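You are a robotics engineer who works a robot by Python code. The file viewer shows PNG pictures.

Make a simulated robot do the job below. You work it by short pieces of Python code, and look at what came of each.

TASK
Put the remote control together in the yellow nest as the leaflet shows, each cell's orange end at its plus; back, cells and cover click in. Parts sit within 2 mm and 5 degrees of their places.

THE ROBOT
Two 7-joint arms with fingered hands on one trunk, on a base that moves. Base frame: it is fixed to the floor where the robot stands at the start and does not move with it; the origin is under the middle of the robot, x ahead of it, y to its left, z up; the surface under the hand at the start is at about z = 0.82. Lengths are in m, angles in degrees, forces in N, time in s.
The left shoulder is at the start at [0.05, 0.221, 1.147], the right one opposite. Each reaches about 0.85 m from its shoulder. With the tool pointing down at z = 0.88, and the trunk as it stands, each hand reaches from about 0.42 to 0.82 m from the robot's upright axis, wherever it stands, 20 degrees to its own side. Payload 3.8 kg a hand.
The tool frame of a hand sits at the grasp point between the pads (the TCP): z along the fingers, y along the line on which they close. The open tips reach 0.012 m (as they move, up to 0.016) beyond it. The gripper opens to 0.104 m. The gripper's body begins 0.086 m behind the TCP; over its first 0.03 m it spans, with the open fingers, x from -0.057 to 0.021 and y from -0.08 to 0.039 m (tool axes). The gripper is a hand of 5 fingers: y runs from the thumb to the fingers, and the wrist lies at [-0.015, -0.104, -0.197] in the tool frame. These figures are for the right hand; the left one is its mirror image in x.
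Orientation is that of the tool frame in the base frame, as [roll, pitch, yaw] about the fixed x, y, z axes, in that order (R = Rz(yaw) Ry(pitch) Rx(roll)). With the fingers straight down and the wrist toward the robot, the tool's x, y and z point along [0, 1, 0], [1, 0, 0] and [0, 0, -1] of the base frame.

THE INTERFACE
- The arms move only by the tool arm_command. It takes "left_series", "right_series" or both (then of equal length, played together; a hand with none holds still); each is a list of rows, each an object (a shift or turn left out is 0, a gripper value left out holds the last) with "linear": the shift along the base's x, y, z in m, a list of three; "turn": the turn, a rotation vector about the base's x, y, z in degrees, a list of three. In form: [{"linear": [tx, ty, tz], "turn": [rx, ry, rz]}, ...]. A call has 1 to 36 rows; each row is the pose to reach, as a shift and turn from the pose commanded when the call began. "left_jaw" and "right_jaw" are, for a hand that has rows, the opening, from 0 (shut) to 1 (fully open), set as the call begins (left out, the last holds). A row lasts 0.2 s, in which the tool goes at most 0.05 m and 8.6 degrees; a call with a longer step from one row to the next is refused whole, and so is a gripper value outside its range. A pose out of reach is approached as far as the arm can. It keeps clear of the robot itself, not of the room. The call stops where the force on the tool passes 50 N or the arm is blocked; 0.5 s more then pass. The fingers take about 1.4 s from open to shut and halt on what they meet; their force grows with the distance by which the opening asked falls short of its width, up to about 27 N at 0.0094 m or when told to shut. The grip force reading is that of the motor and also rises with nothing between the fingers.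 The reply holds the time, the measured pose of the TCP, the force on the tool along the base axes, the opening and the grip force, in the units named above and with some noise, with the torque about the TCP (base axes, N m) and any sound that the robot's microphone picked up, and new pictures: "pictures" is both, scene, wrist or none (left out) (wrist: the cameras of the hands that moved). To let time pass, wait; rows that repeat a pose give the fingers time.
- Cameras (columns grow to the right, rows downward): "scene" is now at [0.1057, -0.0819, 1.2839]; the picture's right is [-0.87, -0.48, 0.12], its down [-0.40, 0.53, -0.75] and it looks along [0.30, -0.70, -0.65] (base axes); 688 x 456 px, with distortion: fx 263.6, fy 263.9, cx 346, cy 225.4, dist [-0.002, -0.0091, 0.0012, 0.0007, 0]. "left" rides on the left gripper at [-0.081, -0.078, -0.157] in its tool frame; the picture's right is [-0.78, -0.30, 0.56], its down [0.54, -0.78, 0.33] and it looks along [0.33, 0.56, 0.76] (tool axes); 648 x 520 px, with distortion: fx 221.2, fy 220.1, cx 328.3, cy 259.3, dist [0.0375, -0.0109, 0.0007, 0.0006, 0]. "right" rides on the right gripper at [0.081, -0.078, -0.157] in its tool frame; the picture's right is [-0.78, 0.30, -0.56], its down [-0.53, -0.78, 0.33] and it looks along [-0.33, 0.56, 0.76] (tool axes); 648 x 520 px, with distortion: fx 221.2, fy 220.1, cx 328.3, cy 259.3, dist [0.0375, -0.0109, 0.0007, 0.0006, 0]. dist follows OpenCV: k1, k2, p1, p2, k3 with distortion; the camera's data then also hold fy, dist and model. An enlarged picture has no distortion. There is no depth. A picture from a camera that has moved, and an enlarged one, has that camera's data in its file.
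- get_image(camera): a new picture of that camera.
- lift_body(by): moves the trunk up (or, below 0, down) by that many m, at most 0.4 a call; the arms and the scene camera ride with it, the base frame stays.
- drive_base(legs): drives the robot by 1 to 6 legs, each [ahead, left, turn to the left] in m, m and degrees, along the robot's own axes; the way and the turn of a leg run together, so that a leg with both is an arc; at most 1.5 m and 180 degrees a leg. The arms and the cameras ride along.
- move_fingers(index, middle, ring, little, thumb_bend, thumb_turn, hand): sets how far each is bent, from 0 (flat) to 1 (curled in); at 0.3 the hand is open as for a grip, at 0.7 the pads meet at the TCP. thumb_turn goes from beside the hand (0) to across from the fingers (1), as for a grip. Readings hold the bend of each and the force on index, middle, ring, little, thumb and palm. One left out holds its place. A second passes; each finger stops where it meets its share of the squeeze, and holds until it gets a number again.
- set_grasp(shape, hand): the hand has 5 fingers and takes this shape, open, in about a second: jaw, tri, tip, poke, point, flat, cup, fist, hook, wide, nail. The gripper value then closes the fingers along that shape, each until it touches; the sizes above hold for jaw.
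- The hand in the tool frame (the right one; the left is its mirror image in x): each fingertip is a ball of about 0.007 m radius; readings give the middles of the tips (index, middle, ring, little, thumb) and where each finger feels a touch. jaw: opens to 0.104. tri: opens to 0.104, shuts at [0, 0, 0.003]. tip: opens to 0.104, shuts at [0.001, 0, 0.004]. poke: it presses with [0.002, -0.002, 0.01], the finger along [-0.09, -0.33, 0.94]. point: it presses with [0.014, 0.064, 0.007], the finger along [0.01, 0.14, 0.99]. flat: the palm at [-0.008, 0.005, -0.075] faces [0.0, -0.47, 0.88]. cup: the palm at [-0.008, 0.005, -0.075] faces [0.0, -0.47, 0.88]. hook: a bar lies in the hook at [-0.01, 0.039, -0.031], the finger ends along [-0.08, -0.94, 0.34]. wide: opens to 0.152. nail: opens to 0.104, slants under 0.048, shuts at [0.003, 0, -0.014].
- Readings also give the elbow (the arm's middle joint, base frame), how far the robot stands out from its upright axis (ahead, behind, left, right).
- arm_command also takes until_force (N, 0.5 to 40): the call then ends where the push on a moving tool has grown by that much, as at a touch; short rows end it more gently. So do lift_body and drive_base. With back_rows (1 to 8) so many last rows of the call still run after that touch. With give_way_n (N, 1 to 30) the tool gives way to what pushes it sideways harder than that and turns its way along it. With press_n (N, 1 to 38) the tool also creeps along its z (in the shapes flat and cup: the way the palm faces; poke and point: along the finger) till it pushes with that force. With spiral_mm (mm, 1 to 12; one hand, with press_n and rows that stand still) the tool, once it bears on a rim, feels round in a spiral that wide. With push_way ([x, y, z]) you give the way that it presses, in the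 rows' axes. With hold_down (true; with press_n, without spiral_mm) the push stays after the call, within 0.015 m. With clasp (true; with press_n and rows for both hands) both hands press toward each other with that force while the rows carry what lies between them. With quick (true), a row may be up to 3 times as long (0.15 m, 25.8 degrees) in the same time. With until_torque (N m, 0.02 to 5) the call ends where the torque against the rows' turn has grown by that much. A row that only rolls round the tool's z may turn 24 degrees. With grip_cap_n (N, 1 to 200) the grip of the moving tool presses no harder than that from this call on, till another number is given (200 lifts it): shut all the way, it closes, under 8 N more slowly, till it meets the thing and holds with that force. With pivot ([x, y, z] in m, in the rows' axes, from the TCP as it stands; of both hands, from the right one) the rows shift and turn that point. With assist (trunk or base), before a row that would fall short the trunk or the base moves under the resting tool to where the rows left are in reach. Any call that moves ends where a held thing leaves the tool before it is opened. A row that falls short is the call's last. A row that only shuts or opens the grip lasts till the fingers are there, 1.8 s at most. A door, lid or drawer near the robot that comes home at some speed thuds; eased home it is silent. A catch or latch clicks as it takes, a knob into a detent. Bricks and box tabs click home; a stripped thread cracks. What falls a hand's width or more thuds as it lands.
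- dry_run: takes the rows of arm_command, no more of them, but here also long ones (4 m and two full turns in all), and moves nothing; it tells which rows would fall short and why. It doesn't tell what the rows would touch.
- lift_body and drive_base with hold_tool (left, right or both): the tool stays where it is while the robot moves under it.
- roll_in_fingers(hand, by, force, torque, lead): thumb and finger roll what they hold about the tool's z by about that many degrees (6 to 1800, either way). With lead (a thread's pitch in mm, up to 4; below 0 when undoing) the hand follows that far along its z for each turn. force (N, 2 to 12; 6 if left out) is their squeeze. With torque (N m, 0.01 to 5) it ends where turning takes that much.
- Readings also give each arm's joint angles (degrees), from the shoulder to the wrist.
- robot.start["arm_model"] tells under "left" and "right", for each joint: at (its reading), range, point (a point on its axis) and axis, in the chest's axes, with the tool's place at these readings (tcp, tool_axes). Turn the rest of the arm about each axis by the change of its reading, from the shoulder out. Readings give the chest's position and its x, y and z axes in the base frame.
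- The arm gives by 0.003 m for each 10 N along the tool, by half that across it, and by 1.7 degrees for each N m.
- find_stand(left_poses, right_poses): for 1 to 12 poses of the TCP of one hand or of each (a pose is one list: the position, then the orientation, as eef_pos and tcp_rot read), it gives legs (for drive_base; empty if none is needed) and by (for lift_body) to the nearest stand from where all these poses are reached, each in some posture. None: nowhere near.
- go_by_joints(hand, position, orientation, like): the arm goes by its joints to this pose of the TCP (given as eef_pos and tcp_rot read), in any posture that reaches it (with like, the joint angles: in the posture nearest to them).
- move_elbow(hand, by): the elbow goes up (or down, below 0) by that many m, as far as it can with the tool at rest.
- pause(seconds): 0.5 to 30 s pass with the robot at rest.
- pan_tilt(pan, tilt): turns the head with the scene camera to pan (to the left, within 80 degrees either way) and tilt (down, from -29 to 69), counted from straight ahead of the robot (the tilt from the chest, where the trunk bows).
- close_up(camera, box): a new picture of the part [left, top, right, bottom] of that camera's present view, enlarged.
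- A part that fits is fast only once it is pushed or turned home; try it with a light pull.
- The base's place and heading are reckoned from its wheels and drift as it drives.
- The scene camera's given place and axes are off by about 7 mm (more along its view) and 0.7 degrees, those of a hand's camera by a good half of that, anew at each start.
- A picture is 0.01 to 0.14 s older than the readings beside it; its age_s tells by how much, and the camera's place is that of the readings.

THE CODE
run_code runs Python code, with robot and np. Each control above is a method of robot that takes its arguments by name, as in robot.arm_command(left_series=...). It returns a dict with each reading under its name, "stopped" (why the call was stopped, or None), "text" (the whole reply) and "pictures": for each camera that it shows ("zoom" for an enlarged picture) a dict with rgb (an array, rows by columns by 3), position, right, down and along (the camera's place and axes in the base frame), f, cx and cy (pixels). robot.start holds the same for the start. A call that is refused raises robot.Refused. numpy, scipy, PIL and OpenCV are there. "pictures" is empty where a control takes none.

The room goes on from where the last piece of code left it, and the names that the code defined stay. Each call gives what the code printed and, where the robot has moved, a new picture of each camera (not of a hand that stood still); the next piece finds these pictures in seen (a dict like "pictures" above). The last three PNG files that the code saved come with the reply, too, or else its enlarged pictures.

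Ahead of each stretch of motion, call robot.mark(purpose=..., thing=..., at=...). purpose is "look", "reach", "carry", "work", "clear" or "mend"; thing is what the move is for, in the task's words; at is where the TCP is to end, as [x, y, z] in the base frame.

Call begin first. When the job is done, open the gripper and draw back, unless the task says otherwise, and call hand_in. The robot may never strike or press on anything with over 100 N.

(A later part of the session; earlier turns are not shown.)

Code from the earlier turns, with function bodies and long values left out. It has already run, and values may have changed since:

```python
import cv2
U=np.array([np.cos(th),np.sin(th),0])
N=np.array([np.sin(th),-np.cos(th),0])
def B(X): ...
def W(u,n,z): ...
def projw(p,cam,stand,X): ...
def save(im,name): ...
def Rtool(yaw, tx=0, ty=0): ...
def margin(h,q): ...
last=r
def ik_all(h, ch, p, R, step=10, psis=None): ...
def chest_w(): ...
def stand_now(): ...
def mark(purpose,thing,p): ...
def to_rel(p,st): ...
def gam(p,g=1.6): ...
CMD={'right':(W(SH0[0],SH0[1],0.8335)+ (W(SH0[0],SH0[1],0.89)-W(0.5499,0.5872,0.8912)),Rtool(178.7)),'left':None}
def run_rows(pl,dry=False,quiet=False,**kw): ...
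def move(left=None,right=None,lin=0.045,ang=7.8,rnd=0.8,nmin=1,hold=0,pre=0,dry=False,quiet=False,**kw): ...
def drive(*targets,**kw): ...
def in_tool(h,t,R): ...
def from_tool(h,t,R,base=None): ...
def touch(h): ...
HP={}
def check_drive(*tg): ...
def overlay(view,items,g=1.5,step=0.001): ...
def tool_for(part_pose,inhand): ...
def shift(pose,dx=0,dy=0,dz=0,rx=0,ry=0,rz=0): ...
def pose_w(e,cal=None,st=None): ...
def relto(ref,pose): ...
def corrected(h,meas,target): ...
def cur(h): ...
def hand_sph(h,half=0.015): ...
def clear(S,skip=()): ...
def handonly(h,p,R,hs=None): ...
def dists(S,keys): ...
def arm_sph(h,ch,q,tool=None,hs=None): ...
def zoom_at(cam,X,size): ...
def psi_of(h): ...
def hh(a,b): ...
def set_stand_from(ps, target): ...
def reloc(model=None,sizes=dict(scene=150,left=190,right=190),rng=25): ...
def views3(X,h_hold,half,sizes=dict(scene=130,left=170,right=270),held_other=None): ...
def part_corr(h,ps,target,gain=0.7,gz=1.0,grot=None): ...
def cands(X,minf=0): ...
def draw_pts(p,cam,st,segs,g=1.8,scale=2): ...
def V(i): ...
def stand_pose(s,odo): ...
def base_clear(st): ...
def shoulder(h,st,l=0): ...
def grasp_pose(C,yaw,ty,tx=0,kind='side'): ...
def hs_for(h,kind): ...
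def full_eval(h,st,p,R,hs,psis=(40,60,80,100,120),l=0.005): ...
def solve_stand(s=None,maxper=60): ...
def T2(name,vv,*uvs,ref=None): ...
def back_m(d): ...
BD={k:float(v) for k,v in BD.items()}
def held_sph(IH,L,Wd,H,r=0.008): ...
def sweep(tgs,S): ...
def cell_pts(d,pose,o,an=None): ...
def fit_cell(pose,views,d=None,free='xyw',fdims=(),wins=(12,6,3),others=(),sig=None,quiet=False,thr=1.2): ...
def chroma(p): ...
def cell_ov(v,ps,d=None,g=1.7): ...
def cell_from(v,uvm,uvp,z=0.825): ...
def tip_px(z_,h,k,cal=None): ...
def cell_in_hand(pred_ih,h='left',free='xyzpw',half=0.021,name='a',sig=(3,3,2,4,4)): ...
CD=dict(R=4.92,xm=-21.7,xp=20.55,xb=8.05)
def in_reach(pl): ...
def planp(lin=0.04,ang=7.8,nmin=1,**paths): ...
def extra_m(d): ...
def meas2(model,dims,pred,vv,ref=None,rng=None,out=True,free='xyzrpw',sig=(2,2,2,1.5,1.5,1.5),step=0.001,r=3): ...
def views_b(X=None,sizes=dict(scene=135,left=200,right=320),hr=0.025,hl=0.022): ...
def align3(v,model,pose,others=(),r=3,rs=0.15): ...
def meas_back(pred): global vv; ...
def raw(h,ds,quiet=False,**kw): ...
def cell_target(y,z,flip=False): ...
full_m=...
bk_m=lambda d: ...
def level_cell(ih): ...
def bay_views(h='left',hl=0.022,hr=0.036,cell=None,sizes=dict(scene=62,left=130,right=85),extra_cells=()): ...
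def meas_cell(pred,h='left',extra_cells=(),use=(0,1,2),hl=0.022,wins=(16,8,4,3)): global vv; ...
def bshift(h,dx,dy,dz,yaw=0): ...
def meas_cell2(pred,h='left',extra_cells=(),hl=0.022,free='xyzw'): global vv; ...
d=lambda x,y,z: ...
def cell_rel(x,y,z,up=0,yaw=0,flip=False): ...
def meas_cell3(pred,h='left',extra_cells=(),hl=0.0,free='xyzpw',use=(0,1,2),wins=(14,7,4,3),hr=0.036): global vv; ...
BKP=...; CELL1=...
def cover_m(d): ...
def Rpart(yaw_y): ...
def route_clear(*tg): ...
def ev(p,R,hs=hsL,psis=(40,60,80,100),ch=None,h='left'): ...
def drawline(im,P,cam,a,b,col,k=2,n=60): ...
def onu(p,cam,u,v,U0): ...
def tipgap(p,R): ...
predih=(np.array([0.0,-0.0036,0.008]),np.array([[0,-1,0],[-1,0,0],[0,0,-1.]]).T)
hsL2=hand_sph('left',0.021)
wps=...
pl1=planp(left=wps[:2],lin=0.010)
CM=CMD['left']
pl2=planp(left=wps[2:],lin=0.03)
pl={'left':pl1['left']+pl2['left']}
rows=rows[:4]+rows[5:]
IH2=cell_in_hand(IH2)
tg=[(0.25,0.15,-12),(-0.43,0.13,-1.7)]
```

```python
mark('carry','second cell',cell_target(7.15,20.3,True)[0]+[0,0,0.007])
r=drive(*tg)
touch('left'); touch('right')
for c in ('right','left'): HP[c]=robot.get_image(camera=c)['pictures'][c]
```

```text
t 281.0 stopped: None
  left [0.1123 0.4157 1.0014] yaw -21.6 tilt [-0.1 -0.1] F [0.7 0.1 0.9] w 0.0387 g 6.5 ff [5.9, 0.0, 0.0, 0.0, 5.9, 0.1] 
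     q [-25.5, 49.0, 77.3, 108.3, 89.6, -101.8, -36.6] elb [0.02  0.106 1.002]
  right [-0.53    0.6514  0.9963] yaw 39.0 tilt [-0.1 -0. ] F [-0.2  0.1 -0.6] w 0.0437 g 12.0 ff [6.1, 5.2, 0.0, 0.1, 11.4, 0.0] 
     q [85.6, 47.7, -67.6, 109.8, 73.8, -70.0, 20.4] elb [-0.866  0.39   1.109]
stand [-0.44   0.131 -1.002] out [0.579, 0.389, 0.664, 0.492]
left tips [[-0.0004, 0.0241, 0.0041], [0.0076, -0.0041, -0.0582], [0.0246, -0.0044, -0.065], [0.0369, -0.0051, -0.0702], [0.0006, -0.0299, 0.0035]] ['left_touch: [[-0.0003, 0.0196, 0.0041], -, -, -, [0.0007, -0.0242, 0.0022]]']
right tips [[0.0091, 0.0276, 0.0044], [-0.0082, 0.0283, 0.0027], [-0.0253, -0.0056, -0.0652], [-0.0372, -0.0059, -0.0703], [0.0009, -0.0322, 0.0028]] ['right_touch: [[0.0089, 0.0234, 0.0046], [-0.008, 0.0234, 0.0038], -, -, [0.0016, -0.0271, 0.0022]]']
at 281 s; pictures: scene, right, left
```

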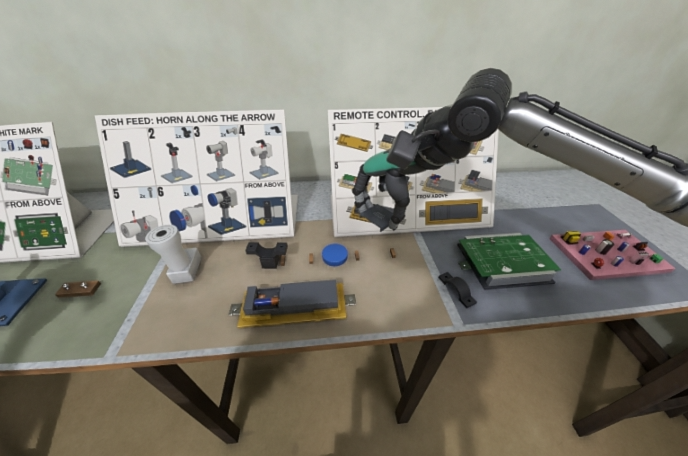

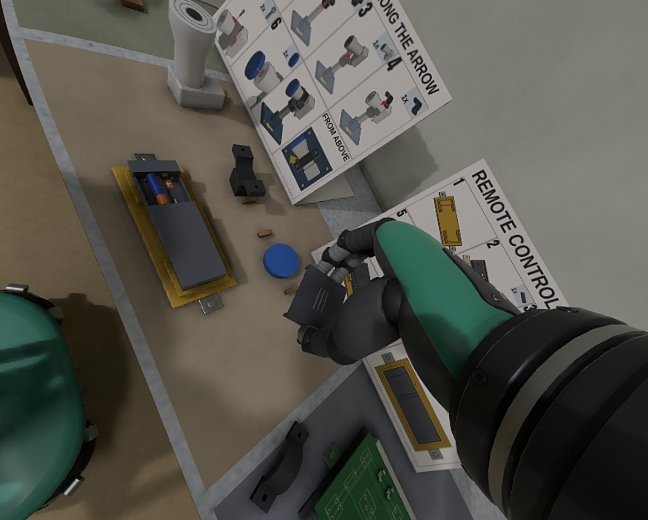

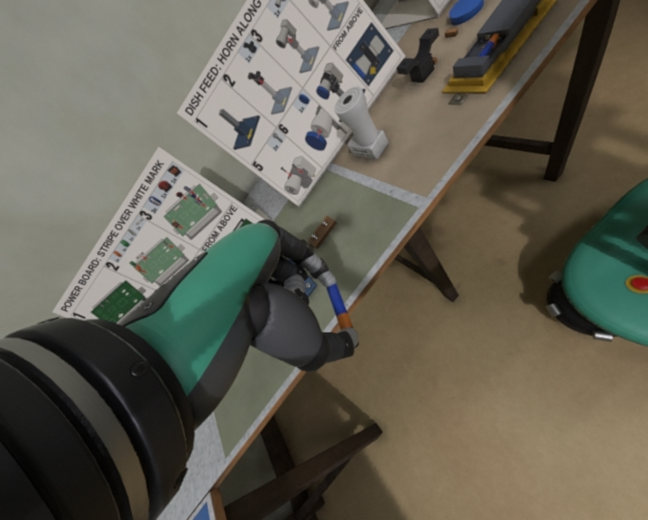

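```python
vv=reloc(model=full_m,sizes=dict(scene=150,right=210),rng=25)
z_=zoom_at('right',shift(BKP,-45.5,0,8)[0],80); save(gam(z_,1.8),'c')
```

```text
fit [-369.3  601.5  826.4] yaw -88.28 pitch(x end up) 0.0 roll(y side up) 0.0 {} n 1930 inl 0.71 med 0.54
offset [-2.14  6.72 -1.42  0.    0.    1.12]
scene [-0.25 -1.01  0.    0.    0.   -0.  ]
right [ 0.88 -0.03  0.    0.    0.   -0.02]
stand [-0.4327  0.1234 -2.1171]
at 281 s; pictures: a.png, b.png, c.png
```

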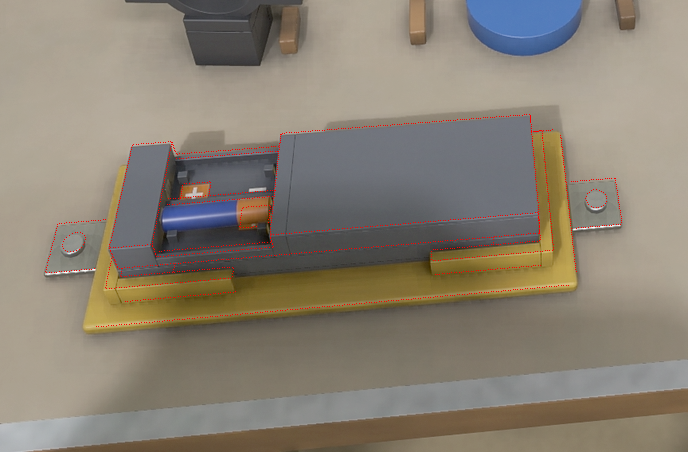

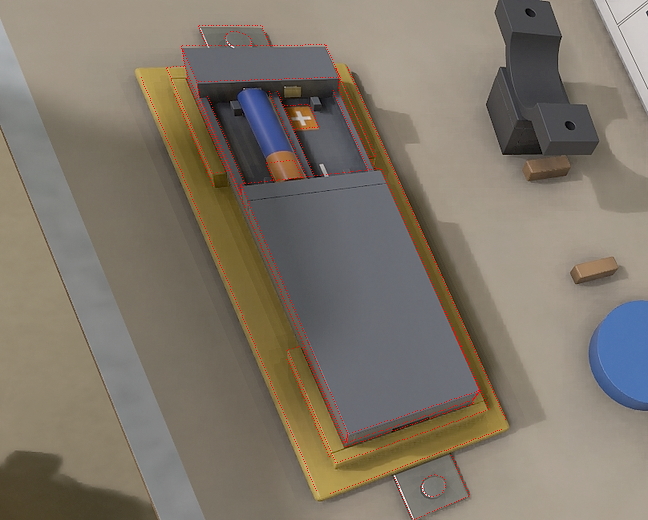

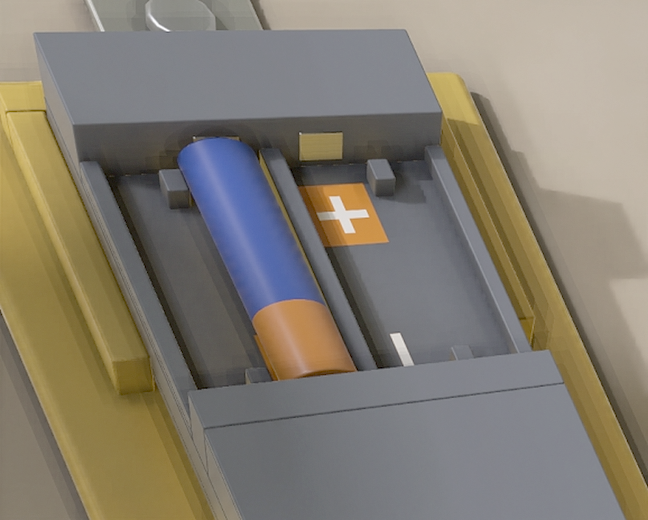

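```python
x=np.array([-0.02,-1,-0.025]); x/=np.linalg.norm(x)
IH2=level_cell((np.array([0.0002,-0.0039,0.0068]),np.array([x,[0,0,0],[0,0,0]]).T))
T1=tool_for(cell_rel(0,7.15,27,flip=True),IH2)
print(B(T1[0]).round(4), np.degrees(np.arctan2(T1[1][:,1]@U,T1[1][:,1]@N)), T1[1][:,2].round(3))
print(B(cur('left')[0]))
for wps in ([(W(-0.02,0.50,1.0),Rtool(-40)),(W(-0.19,0.565,0.96),Rtool(-68)),(T1[0]+[0,0,0.035]+0.02*U,Rtool(-88)),T1],):
    pl=planp(left=wps,lin=0.038)
    print(len(pl['left']),in_reach(pl))
    for p,R in pl['left']:
        S=handonly('left',p,R,hsL2); c=clear(S,skip=('table',)); o=[(a,int(margin('left',q).min()),int(q[3])) for a,q in ik_all('left',chest_w(),p,R,psis=(40,60,80,100)) if q[5]<0]
        print(B(p).round(3),round(1000*c[0]),c[1],o)
```

```text
[-0.3294  0.6008  0.8739] -90.54678040085186 [-0.026 -0.009 -1.   ]
[0.1136 0.4185 1.0014]
15 True
[0.096 0.429 1.001] 197 post [(40, 9, 110), (40, 10, 110), (60, 19, 110), (60, 20, 110), (80, 19, 110), (100, 16, 110)]
[0.066 0.447 1.001] 198 post [(40, 5, 113), (40, 10, 113), (60, 21, 113), (60, 23, 113), (80, 22, 113), (100, 18, 113)]
[0.034 0.467 1.001] 206 post [(40, 1, 115), (40, 10, 115), (60, 23, 115), (60, 26, 115), (80, 25, 115), (100, 22, 115)]
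[0.001 0.486 1.   ] 175 horn [(40, 11, 117), (60, 22, 117), (60, 26, 117), (80, 26, 117), (100, 26, 117)]
[-0.032  0.503  0.996] 144 horn [(40, 11, 118), (60, 15, 118), (60, 25, 118), (80, 25, 118), (100, 25, 118)]
[-0.067  0.518  0.989] 118 horn [(40, 12, 119), (60, 6, 119), (60, 24, 119), (80, 24, 119), (80, 5, 119), (100, 24, 119)]
[-0.101  0.531  0.981] 97 horn [(40, 12, 119), (60, 24, 119), (80, 24, 119), (80, 16, 119), (100, 24, 119)]
[-0.136  0.544  0.973] 78 horn [(40, 13, 119), (60, 24, 119), (80, 7, 119), (80, 24, 119), (100, 24, 119)]
[-0.171  0.557  0.964] 63 horn [(40, 14, 117), (60, 26, 117), (80, 26, 117), (100, 26, 117)]
[-0.205  0.569  0.953] 57 horn [(40, 15, 115), (60, 28, 115), (80, 28, 115), (100, 28, 115), (100, 6, 115)]
[-0.239  0.58   0.939] 59 horn [(40, 16, 112), (60, 31, 112), (80, 31, 112), (100, 11, 112), (100, 24, 112)]
[-0.273  0.59   0.924] 83 horn [(40, 17, 108), (60, 32, 108), (80, 35, 108), (100, 0, 108), (100, 33, 108)]
[-0.303  0.597  0.905] 97 horn [(40, 19, 104), (60, 34, 104), (80, 39, 104), (100, 37, 104)]
[-0.321  0.6    0.885] 106 horn [(40, 21, 102), (60, 35, 102), (80, 41, 102), (100, 39, 102)]
[-0.329  0.601  0.874] 102 horn [(40, 22, 101), (60, 37, 101), (80, 42, 101), (100, 39, 101)]
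at 281 s; pictures: scene
```

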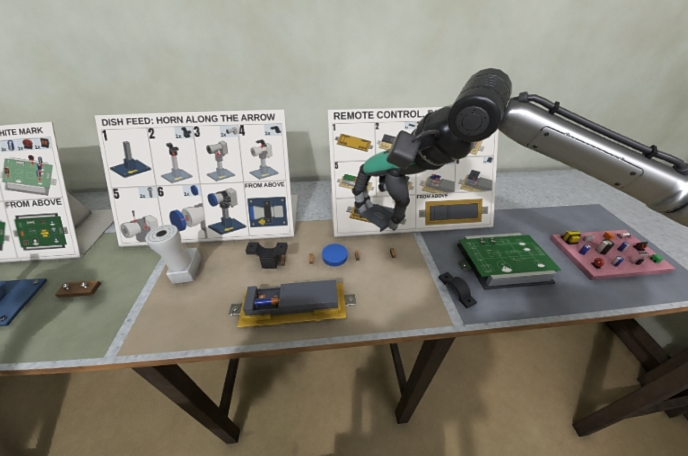

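```python
r=run_rows(pl)
touch('left')
for c in ('right','left'): HP[c]=robot.get_image(camera=c)['pictures'][c]
pred=from_tool('left',*IH2)
ps=meas_cell3(pred,hl=0.021,hr=0.025,extra_cells=(CELL1,))
print([v[0]['_al'] for v in vv])
```

```text
t 284.3 stopped: None
  left [-0.3307  0.6013  0.8745] yaw -90.2 tilt [-1.5 -0.3] F [-1.  -0.1  0.4] w 0.0386 g 5.9 ff [5.8, 0.0, 0.1, 0.0, 5.8, 0.0] 
     q [-57.6, 132.7, 46.6, 101.5, 143.4, -40.6, -69.5] elb [-0.022  0.394  1.212]
  > left joints allow a turn about the tool's z of: [40.0, -30.0]
left tips [[-0.0004, 0.0241, 0.0041], [0.0076, -0.0041, -0.0582], [0.0246, -0.0044, -0.065], [0.0369, -0.0051, -0.0702], [0.0006, -0.0299, 0.0035]] ['left_touch: [[-0.0001, 0.019, 0.0042], -, -, -, [-0.0004, -0.0247, 0.0033]]']
cell [-327.9  603.1  865.7] yaw 88.48 pitch(x end up) -4.1 roll(y side up) 0.2 {} n 155 inl 0.68 med 0.60
pred (x from bay middle,y,z,plus end up,yaw) [ 1.34  7.51 27.58  0.12  0.31] 
meas [ 2.26  9.15 25.63 -3.9  -2.13] ends [array([23.9,  8.3, 27.1]), array([-19.7,  10. ,  24.1])]
[array([-0.64, -0.67, -0.69, -0.  ,  0.  , -0.07]), array([ 0.24, -0.82,  1.35, -0.  ,  0.  , -0.25]), array([ 1.3 , -1.32, -1.12, -0.  , -0.  , -0.1 ])]
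at 284 s; pictures: scene, left, a.png, b.png, c.png
```

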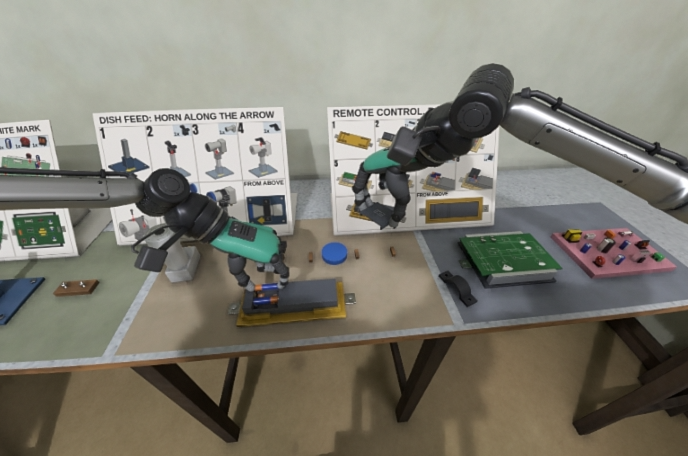

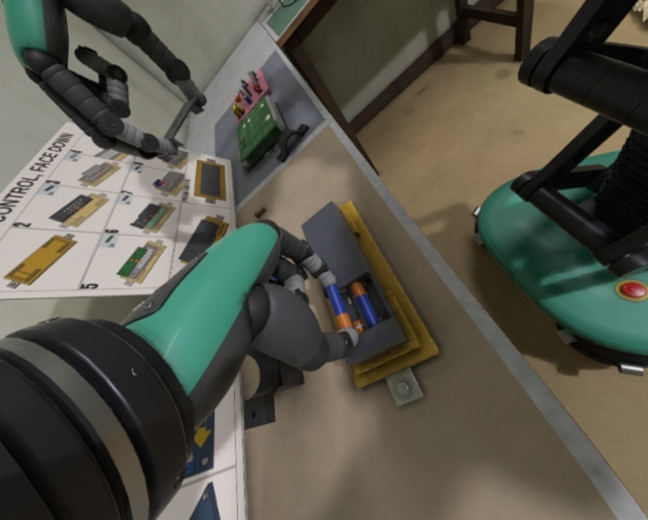

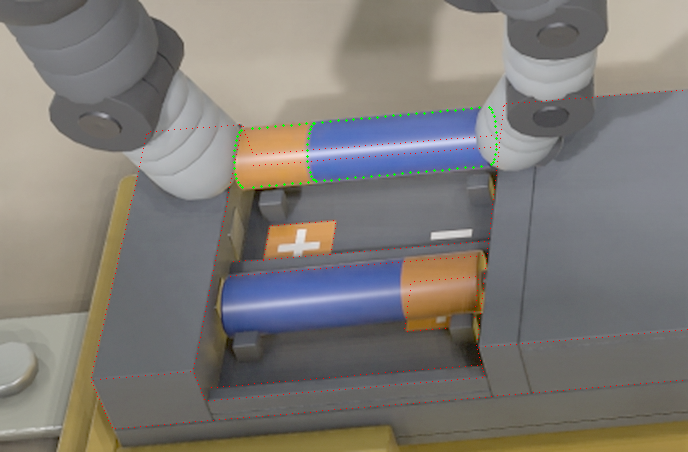

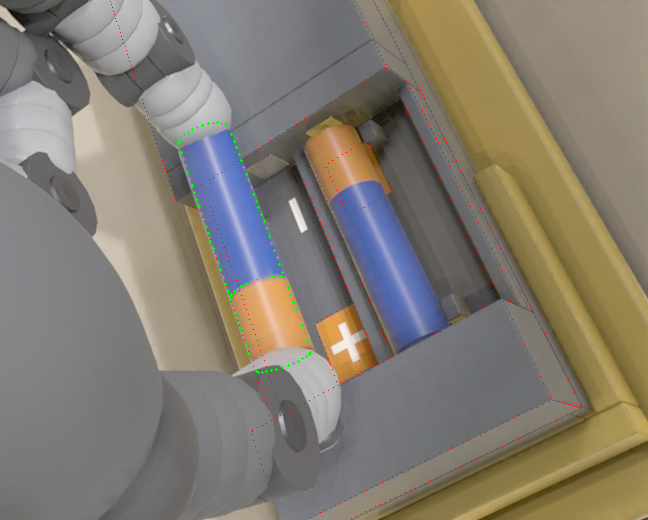

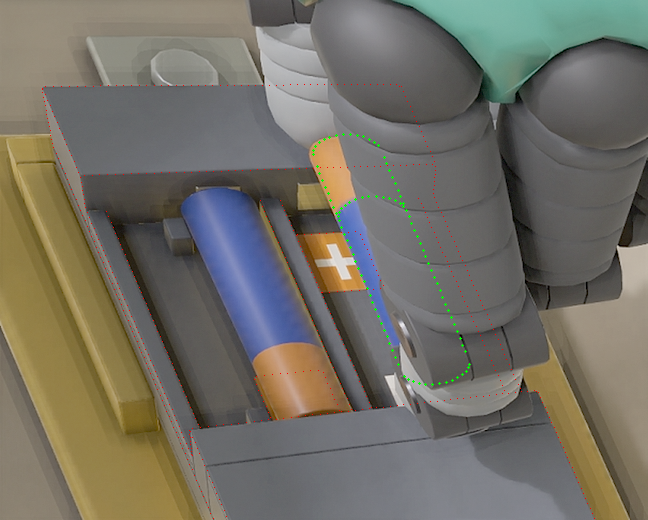

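```python
oth=[(BKP,back_m(BD)[1])]
fr=lambda p:np.r_[relto(BKP,p)[:3]+[45.5,0,0],np.degrees(np.arcsin((BKP[1].T@p[1])[2,0])),np.degrees(np.arctan((BKP[1].T@p[1])[1,0]/(BKP[1].T@p[1])[0,0]))].round(2)
ends=lambda ps:[(relto(BKP,shift(ps,x))[:3]+[45.5,0,0]).round(1) for x in (-21.7,22)]
def colour_mask(v,grow=7):
    # keep only what lies near strongly blue or orange pixels
    hsv=cv2.cvtColor(gam(v[0],1.6),cv2.COLOR_RGB2HSV); m=((hsv[...,1]>70)&(((hsv[...,0]>100)&(hsv[...,0]<130))|((hsv[...,0]>5)&(hsv[...,0]<19))))
    return ~cv2.dilate(m.astype(np.uint8),np.ones((2*grow+1,2*grow+1),np.uint8)).astype(bool)
m=np.ones(vv[2][0]['rgb'].shape[:2],np.uint8); cv2.fillPoly(m,[np.array([[295,135],[335,128],[335,170],[348,215],[385,310],[393,340],[370,345]])],0); vv[2][0]['_mask']=m.astype(bool)
for free,use in (('xyzpw',(0,1,2)),('xyz',(0,1,2)),('xyzw',(0,1)),('xyzpw',(0,1)),('xyzpw',(1,2)),('xyzpw',(0,2))):
    p_,_=fit_cell(pred if free=='xyz' else ps,[vv[k] for k in use],free=free,wins=(12,6,3),others=oth,sig=[3]*len(free)) if free!='xyzw' else fit_cell(shift(pred,-0.8,-1,0),[vv[k] for k in use],free=free,wins=(14,7,3),others=oth,sig=[3]*len(free))
    print(free,use,fr(p_),ends(p_))
    if (free,use)==('xyzpw',(0,1,2)): psb=p_
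for v,nm in zip(vv,'abc'): save(cv2.resize(cell_ov(v,psb),None,fx=1.5,fy=1.5,interpolation=cv2.INTER_CUBIC),nm)
a,Ra=in_tool('left',*psb); print((a*1000).round(1),Ra[:,0].round(3))
```

```text
cell [-327.8  603.   865.6] yaw 89.11 pitch(x end up) -3.8 roll(y side up) 0.3 {} n 194 inl 0.68 med 0.63
xyzpw (0, 1, 2) [ 2.21  9.1  25.58 -3.61 -1.5 ] [array([23.9,  8.5, 27. ]), array([-19.7,   9.7,  24.2])]
cell [-327.6  603.3  865.2] yaw 90.90 pitch(x end up) -0.0 roll(y side up) 0.3 {} n 191 inl 0.51 med 0.96
xyz (0, 1, 2) [ 1.99  9.41 25.15  0.12  0.31] [array([23.7,  9.5, 25.1]), array([-20. ,   9.3,  25.2])]
cell [-327.6  603.6  865. ] yaw 91.40 pitch(x end up) -0.0 roll(y side up) 0.3 {} n 152 inl 0.62 med 0.74
xyzw (0, 1) [ 1.96  9.64 24.97  0.13  0.81] [array([23.6, 10. , 24.9]), array([-20. ,   9.3,  25. ])]
cell [-327.9  603.1  865.7] yaw 88.00 pitch(x end up) -4.5 roll(y side up) 0.2 {} n 152 inl 0.75 med 0.55
xyzpw (0, 1) [ 2.3   9.13 25.7  -4.38 -2.61] [array([23.9,  8.2, 27.4]), array([-19.6,  10.1,  24. ])]
cell [-327.8  603.   865.3] yaw 89.82 pitch(x end up) -2.7 roll(y side up) 0.3 {} n 115 inl 0.75 med 0.39
xyzpw (1, 2) [ 2.12  9.12 25.26 -2.55 -0.78] [array([23.8,  8.8, 26.2]), array([-19.9,   9.4,  24.3])]
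cell [-328.   603.   865.9] yaw 89.32 pitch(x end up) -2.7 roll(y side up) 0.3 {} n 121 inl 0.92 med 0.40
xyzpw (0, 2) [ 2.33  9.04 25.84 -2.56 -1.28] [array([24. ,  8.6, 26.8]), array([-19.6,   9.5,  24.9])]
[ 1.8 -3.1  8.8] [ 0.012 -0.999  0.04 ]
at 284 s; pictures: a.png, b.png, c.png
```

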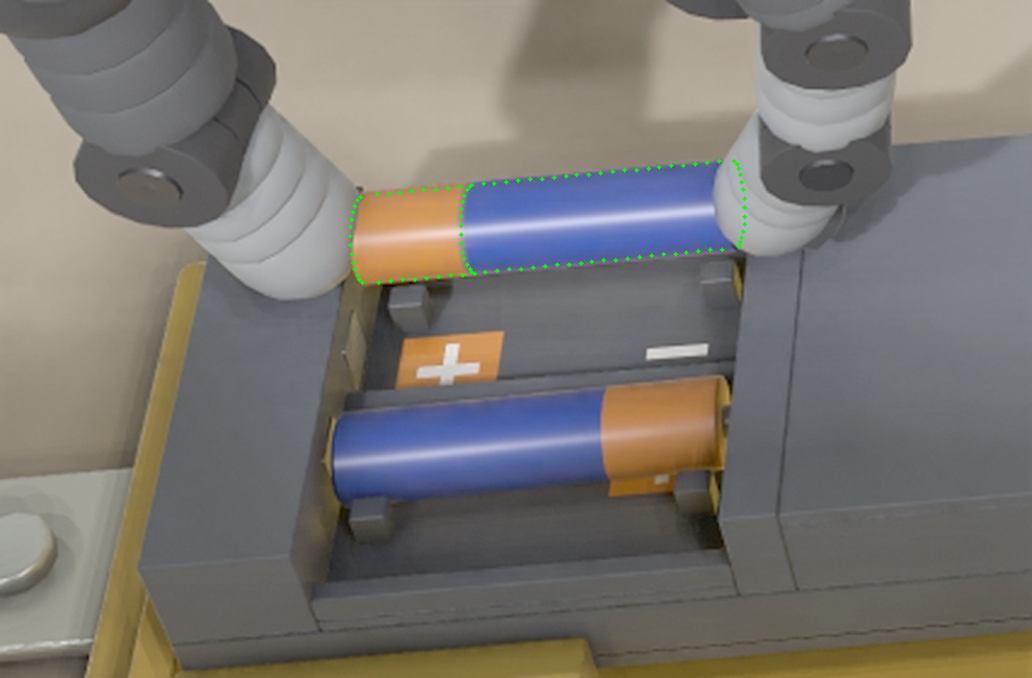

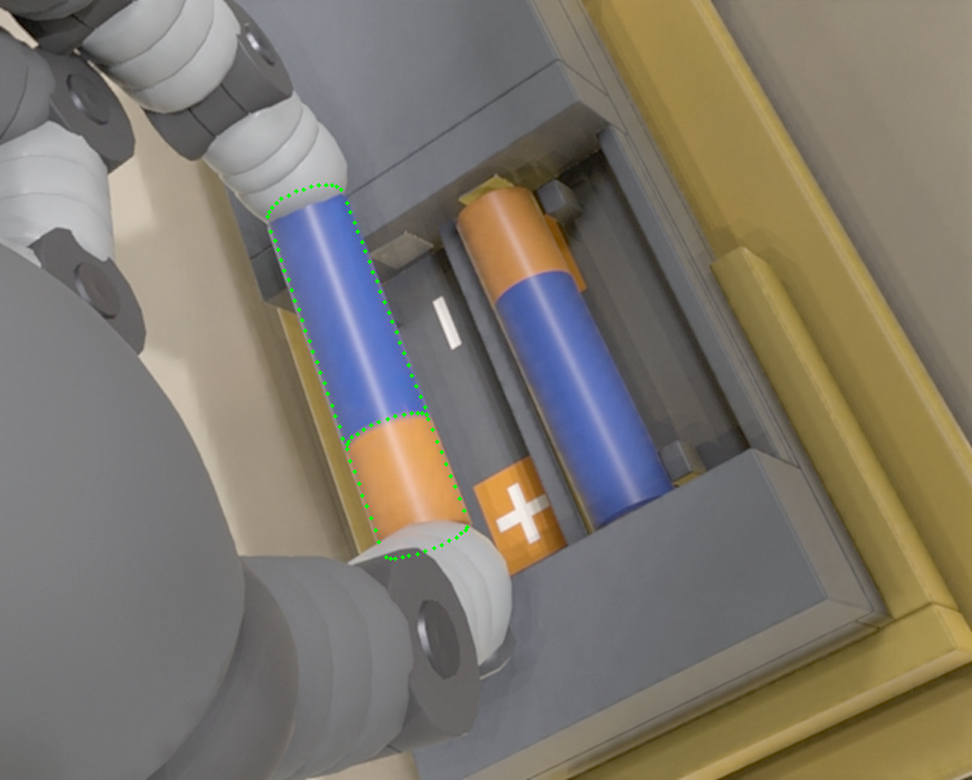

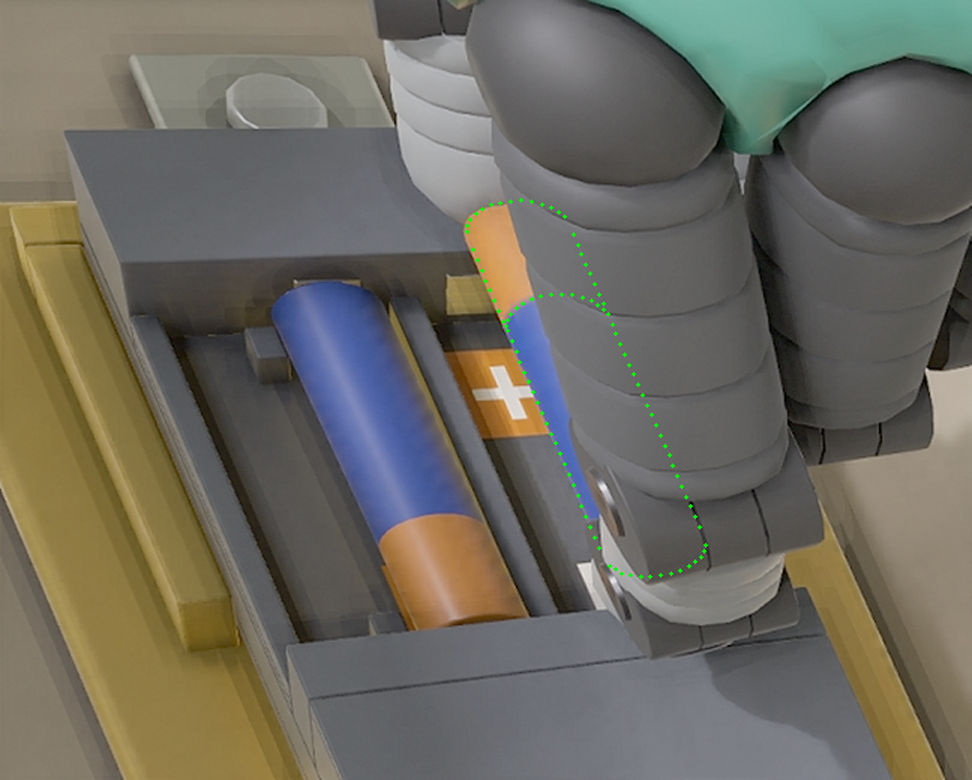

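```python
meas=cell_rel(2.2,9.08,25.6,up=-2.6,yaw=-1.0,flip=True); print(fr(meas))
tgt=cell_rel(2.2-2.2*0.75,9.08-1.93*0.75,22.3,up=-0.4,yaw=-0.2,flip=True)
IH2m=in_tool('left',*meas)
T=corrected('left',meas,tgt)
r=move(left=[T],lin=0.003,until_force=2.5)
for c in ('right','left'): HP[c]=robot.get_image(camera=c)['pictures'][c]
def meas_c2(pred):
    global vv
    vv=bay_views('left',hl=0.021,hr=0.025,cell=pred,extra_cells=(CELL1,))
    v=vv[2]; a=projw(*v,shift(pred,-15,0,0)[0])[0]; b=projw(*v,shift(pred,22,0,0)[0])[0]
    # right camera: only the side of the cell toward -y, as the finger hides the rest
    H_,W_=v[0]['rgb'].shape[:2]; yy,xx=np.mgrid[:H_,:W_]; t=(b-a)/np.linalg.norm(b-a); s=(xx-a[0])*t[1]-(yy-a[1])*t[0]
    q=projw(*v,shift(pred,0,5,0)[0])[0]; sg=np.sign((q[0]-a[0])*t[1]-(q[1]-a[1])*t[0])
    v[0]['_mask']=(s*sg<18)|colour_mask(v,6)
    vv[0][0]['_mask']=vv[0][0]['_mask']|colour_mask(vv[0],9); vv[1][0]['_mask']=vv[1][0]['_mask']|colour_mask(vv[1],9)
    print('pred',fr(pred)); out=None
    for use in ((0,1,2),(0,1),(1,2),(0,2)):
        p_,_=fit_cell(pred,[vv[k] for k in use],free='xyzpw',wins=(14,7,4,3),others=oth,sig=[2,2,2,1.5,1.5],quiet=True); print(use,fr(p_),ends(p_)); out=out or p_
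    for v,nm in zip(vv,'abc'):
        im=overlay(v,[(back_m(BD),BKP)],g=1.8); X,_,_=cell_pts(CD,out,pose_w(dict(p=v[0],cam=v[1],stand=v[2]))[1])
        for q in projw(*v,X): cv2.circle(im,(int(round(q[0])),int(round(q[1]))),1,(0,255,0),-1)
        save(im,nm)
    return out
touch('left')
ps=meas_c2(from_tool('left',*IH2m))
```

```text
[ 2.2   9.08 25.6  -2.6  -1.  ]
t 285.2 stopped: None
  left [-0.3293  0.5995  0.8703] yaw -89.8 tilt [ 0.5 -0.1] F [ 0.1 -0.3 -0.1] w 0.0386 g 6.3 ff [5.8, 0.0, 0.0, 0.0, 5.7, 0.0] 
     q [-56.2, 133.9, 45.0, 102.4, 141.6, -39.5, -67.0] elb [-0.028  0.401  1.215]
  > left joints allow a turn about the tool's z of: [40.0, -30.0]
left tips [[-0.0004, 0.0241, 0.0041], [0.0076, -0.0041, -0.0582], [0.0246, -0.0044, -0.065], [0.0369, -0.0051, -0.0702], [0.0006, -0.0299, 0.0035]] ['left_touch: [[-0.0007, 0.0193, 0.004], -, -, -, [0.0002, -0.0248, 0.0035]]']
pred [ 0.45  7.37 21.46 -0.6  -0.54]
(0, 1, 2) [ 0.92  6.92 21.89 -1.41 -1.14] [array([22.6,  6.5, 22.4]), array([-21.1,   7.4,  21.4])]
(0, 1) [ 0.95  7.04 21.78 -1.59 -1.41] [array([22.6,  6.5, 22.4]), array([-21. ,   7.6,  21.2])]
(1, 2) [ 0.75  6.95 21.58 -0.24 -0.35] [array([22.4,  6.8, 21.7]), array([-21.2,   7.1,  21.5])]
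(0, 2) [ 1.06  6.85 22.12 -0.24 -0.63] [array([22.8,  6.6, 22.2]), array([-20.9,   7.1,  22. ])]
at 285 s; pictures: scene, left, a.png, b.png, c.png
```

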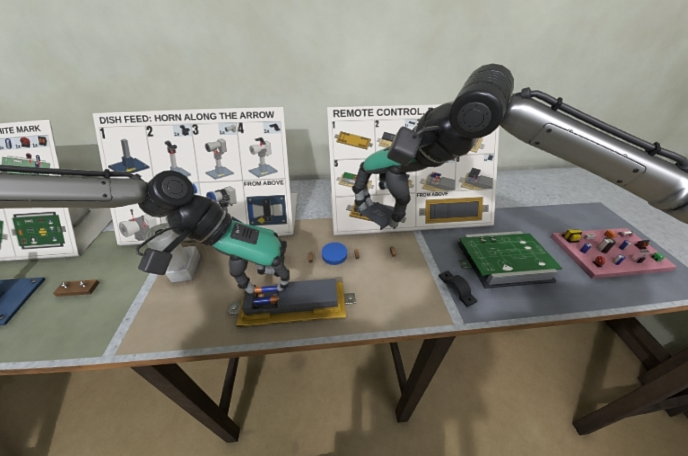

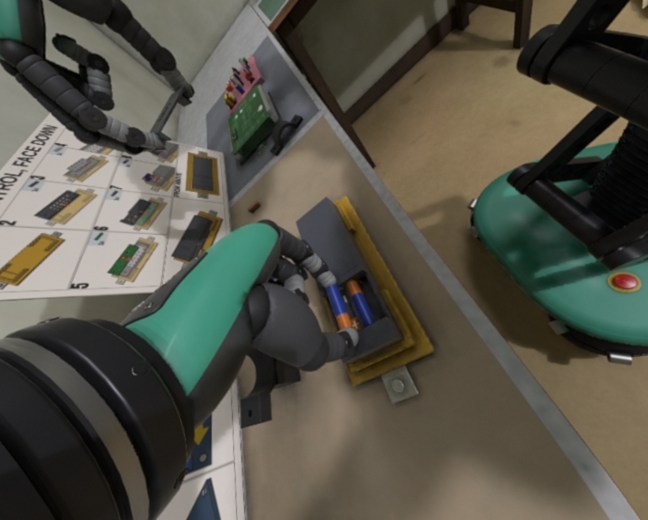

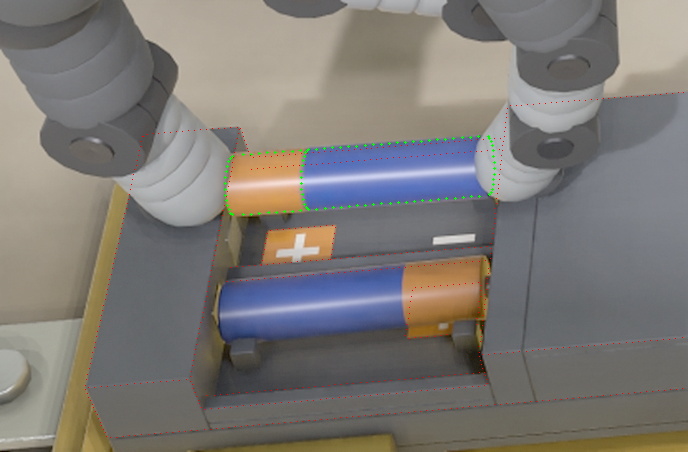

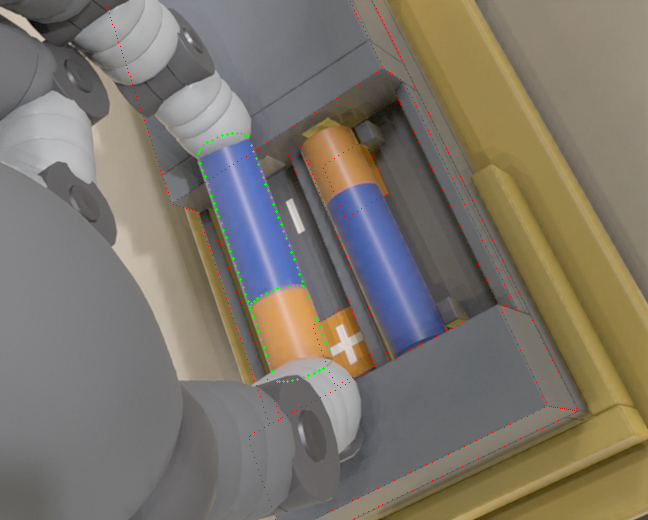

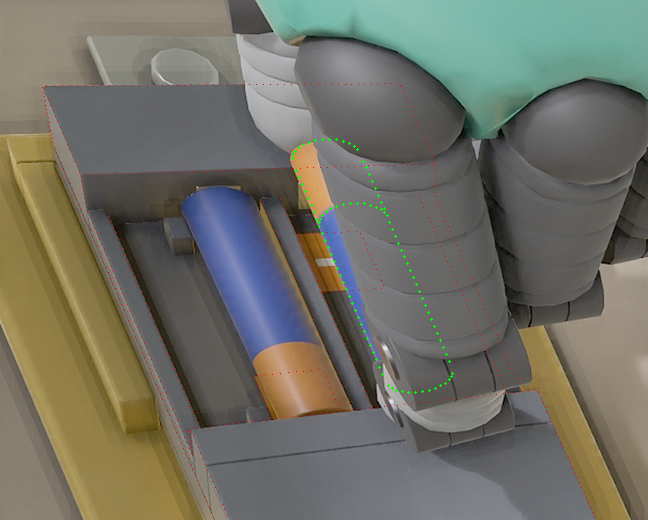

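```python
r=raw('left',[d(-0.7,0.15,-0.8),d(-0.7,0.15,-2.0),d(-0.7,0.15,-3.2),d(-0.7,0.15,-4.2)],until_force=1.5)
touch('left')
for c in ('right','left'): HP[c]=robot.get_image(camera=c)['pictures'][c]
ps=meas_c2(shift(from_tool('left',*IH2m),-0.4,0.3,0.3))
```

```text
t 286.6 stopped: stopped in row 4 (left hand): the force on the tool changed by as much as was asked; the commanded pose now lies on the row's line, as far along as the tool got
  left [-0.3284  0.6001  0.8693] yaw -89.8 tilt [ 0.5 -0. ] F [-0.1  0.2  1.6] w 0.0388 g 5.6 ff [7.3, 0.0, 0.1, 0.0, 6.1, 0.0] 
     q [-56.5, 133.8, 45.1, 102.2, 141.7, -39.5, -67.2] elb [-0.026  0.399  1.22 ]
  > left joints allow a turn about the tool's z of: [40.0, -30.0]
  > stopped in row 4 (left hand): the force on the tool changed by as much as was asked; the commanded pose now lies on the row's line, as far along as the tool got
left tips [[-0.0004, 0.0241, 0.0041], [0.0076, -0.0041, -0.0582], [0.0246, -0.0044, -0.065], [0.0369, -0.0051, -0.0702], [0.0006, -0.0299, 0.0035]] ['left_touch: [[-0.0005, 0.0201, 0.0052], -, -, -, [-0.0004, -0.0245, 0.003]]']
pred [-0.02  7.66 20.76 -0.61 -0.54]
(0, 1, 2) [ 0.21  7.58 21.08 -1.33 -0.96] [array([21.9,  7.2, 21.6]), array([-21.8,   8. ,  20.6])]
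(0, 1) [ 0.25  7.69 20.97 -1.55 -1.21] [array([21.9,  7.2, 21.6]), array([-21.7,   8.2,  20.4])]
(1, 2) [ 0.09  7.6  20.91 -0.69 -0.6 ] [array([21.8,  7.4, 21.2]), array([-21.9,   7.8,  20.6])]
(0, 2) [ 0.36  7.5  21.31 -0.44 -0.68] [array([22.1,  7.2, 21.5]), array([-21.6,   7.8,  21.1])]
at 287 s; pictures: scene, a.png, b.png, c.png
```

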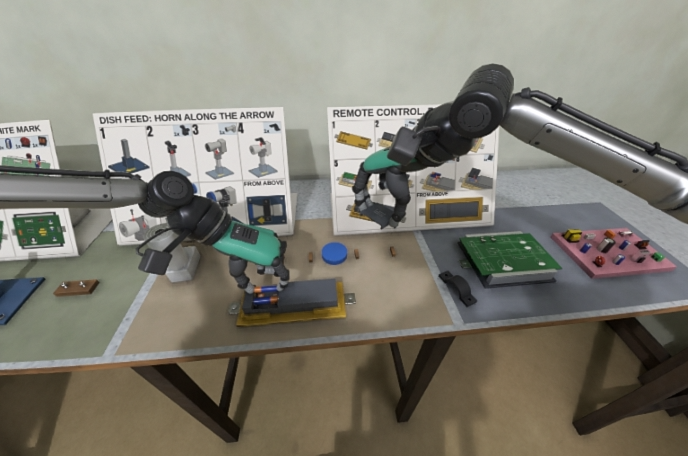

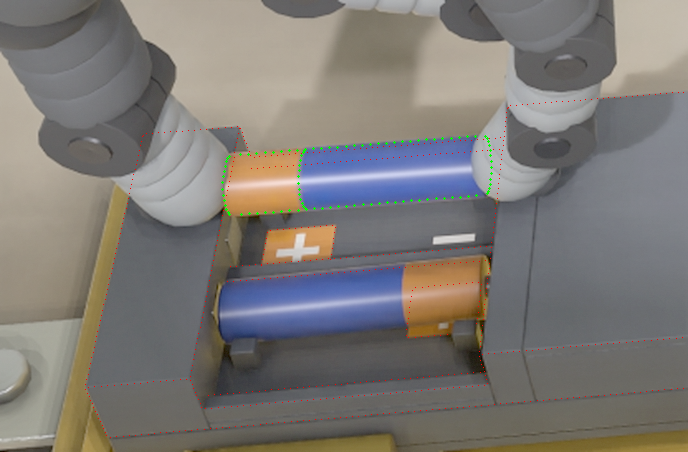

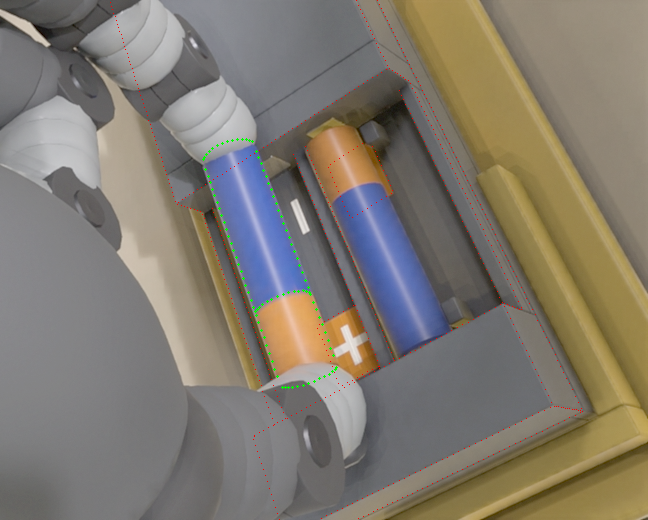

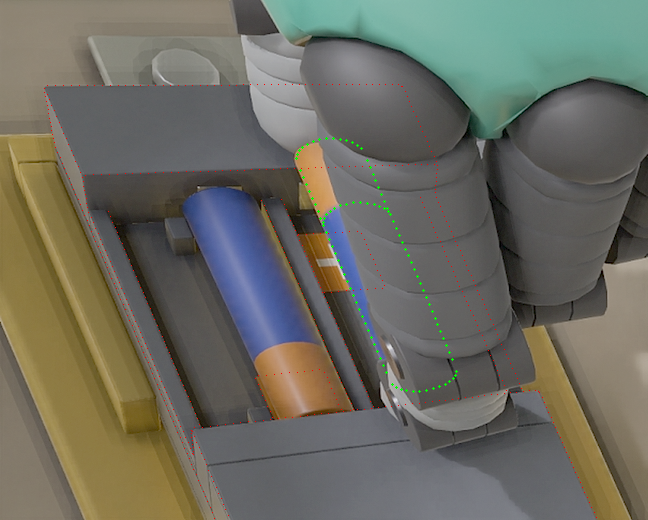

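```python
r=raw('left',[[0,0,0]],left_jaw=0.5)
touch('left'); print([l for l in last['text'].split('\n') if 'sound' in l.lower() or 'heard' in l.lower()])
for c in ('right','left'): HP[c]=robot.get_image(camera=c)['pictures'][c]
pred=cell_rel(0,7.3,12,flip=True)
vv=bay_views('left',hl=0.027,hr=0.025,cell=pred,extra_cells=(CELL1,))
for v,nm in zip(vv,'abc'): save(gam(v[0],1.8),nm)
```

```text
t 288.1 stopped: None
  left [-0.3285  0.6002  0.8694] yaw -89.8 tilt [ 0.5 -0. ] F [ 0. -1.  3.] w 0.0569 g 0.0 ff [1.8, 0.1, 0.0, 0.1, 0.1, 0.1] 
     q [-56.5, 133.8, 45.1, 102.2, 141.7, -39.5, -67.2] elb [-0.026  0.399  1.22 ]
  > left joints allow a turn about the tool's z of: [40.0, -30.0]
left tips [[-0.0004, 0.0358, 0.0042], [0.0082, -0.0032, -0.0479], [0.0248, -0.0067, -0.058], [0.037, -0.0084, -0.064], [0.0002, -0.0348, 0.0035]] ['left_touch: [[-0.0031, 0.0392, 0.0118], -, -, -, -]']
[]
at 288 s; pictures: scene, left, a.png, b.png, c.png
```

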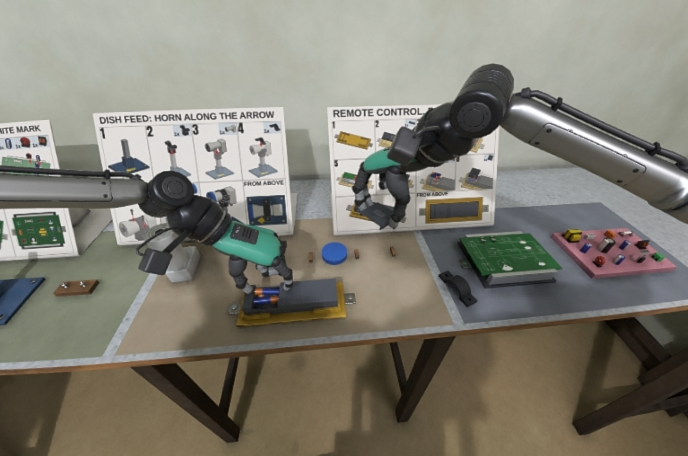

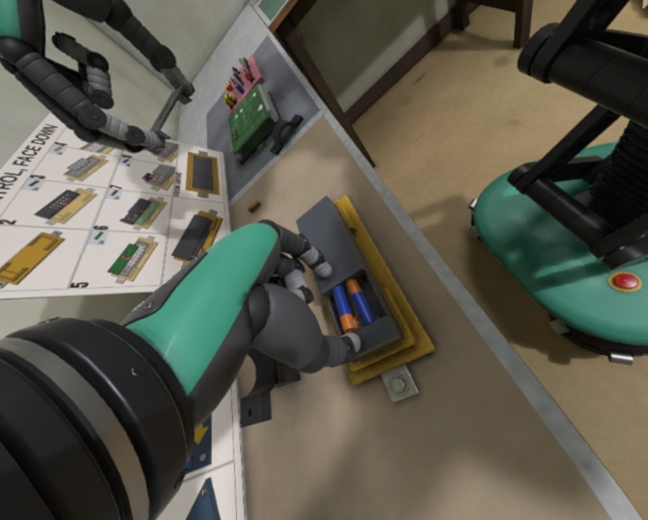

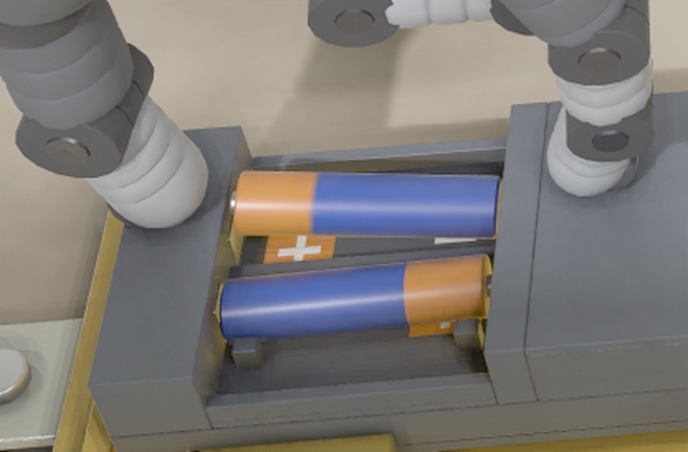

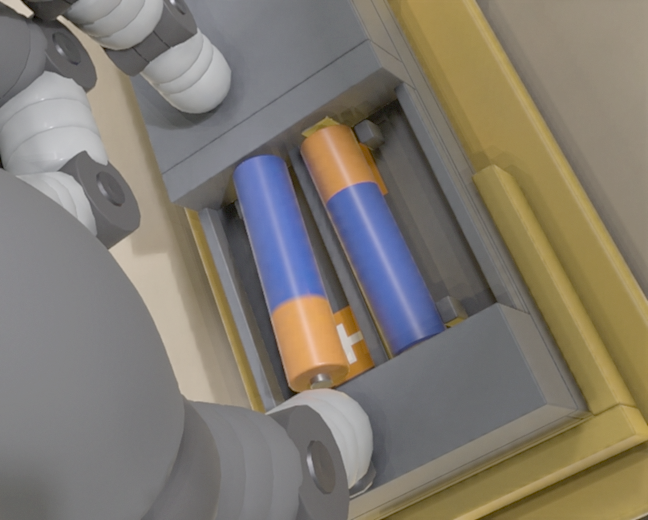

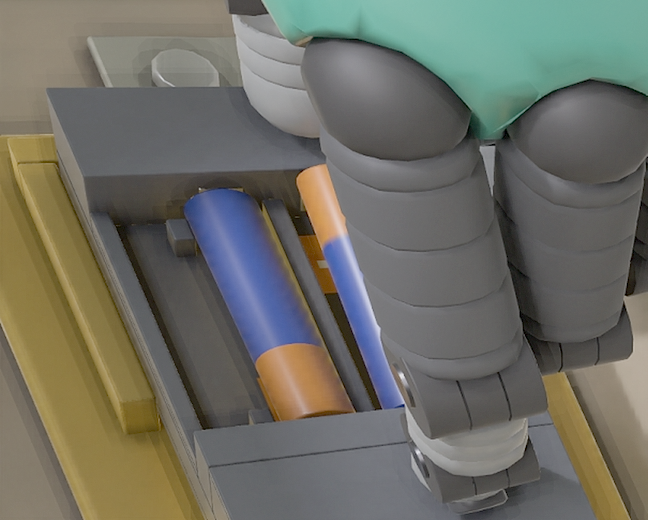

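```python
ps=meas_c2(cell_rel(0,7.4,13,up=10,flip=True))
ps=meas_c2(ps)
```

```text
pred [ 0.   7.4 13.  10.  -0. ]
(0, 1, 2) [ 0.    7.52 12.66  7.89 -0.95] [array([21.5,  7.2,  9.7]), array([-21.8,   7.9,  15.7])]
(0, 1) [ 0.08  7.66 12.44  7.8  -0.96] [array([21.6,  7.3,  9.5]), array([-21.7,   8. ,  15.4])]
(1, 2) [-0.19  7.25 13.07  7.66 -1.26] [array([21.3,  6.8, 10.2]), array([-22. ,   7.7,  16. ])]
(0, 2) [ 0.4   7.07 13.38  8.01 -1.07] [array([21.9,  6.7, 10.4]), array([-21.4,   7.5,  16.4])]
pred [ 0.    7.52 12.66  7.89 -0.95]
(0, 1, 2) [ 0.01  7.52 12.66  7.88 -0.96] [array([21.5,  7.2,  9.7]), array([-21.8,   7.9,  15.7])]
(0, 1) [ 0.08  7.66 12.45  7.79 -0.97] [array([21.6,  7.3,  9.5]), array([-21.7,   8. ,  15.4])]
(1, 2) [-0.19  7.26 13.07  7.67 -1.25] [array([21.3,  6.8, 10.2]), array([-22. ,   7.7,  16. ])]
(0, 2) [ 0.4   7.07 13.38  8.   -1.07] [array([21.9,  6.7, 10.4]), array([-21.4,   7.5,  16.4])]
at 288 s; pictures: a.png, b.png, c.png
```

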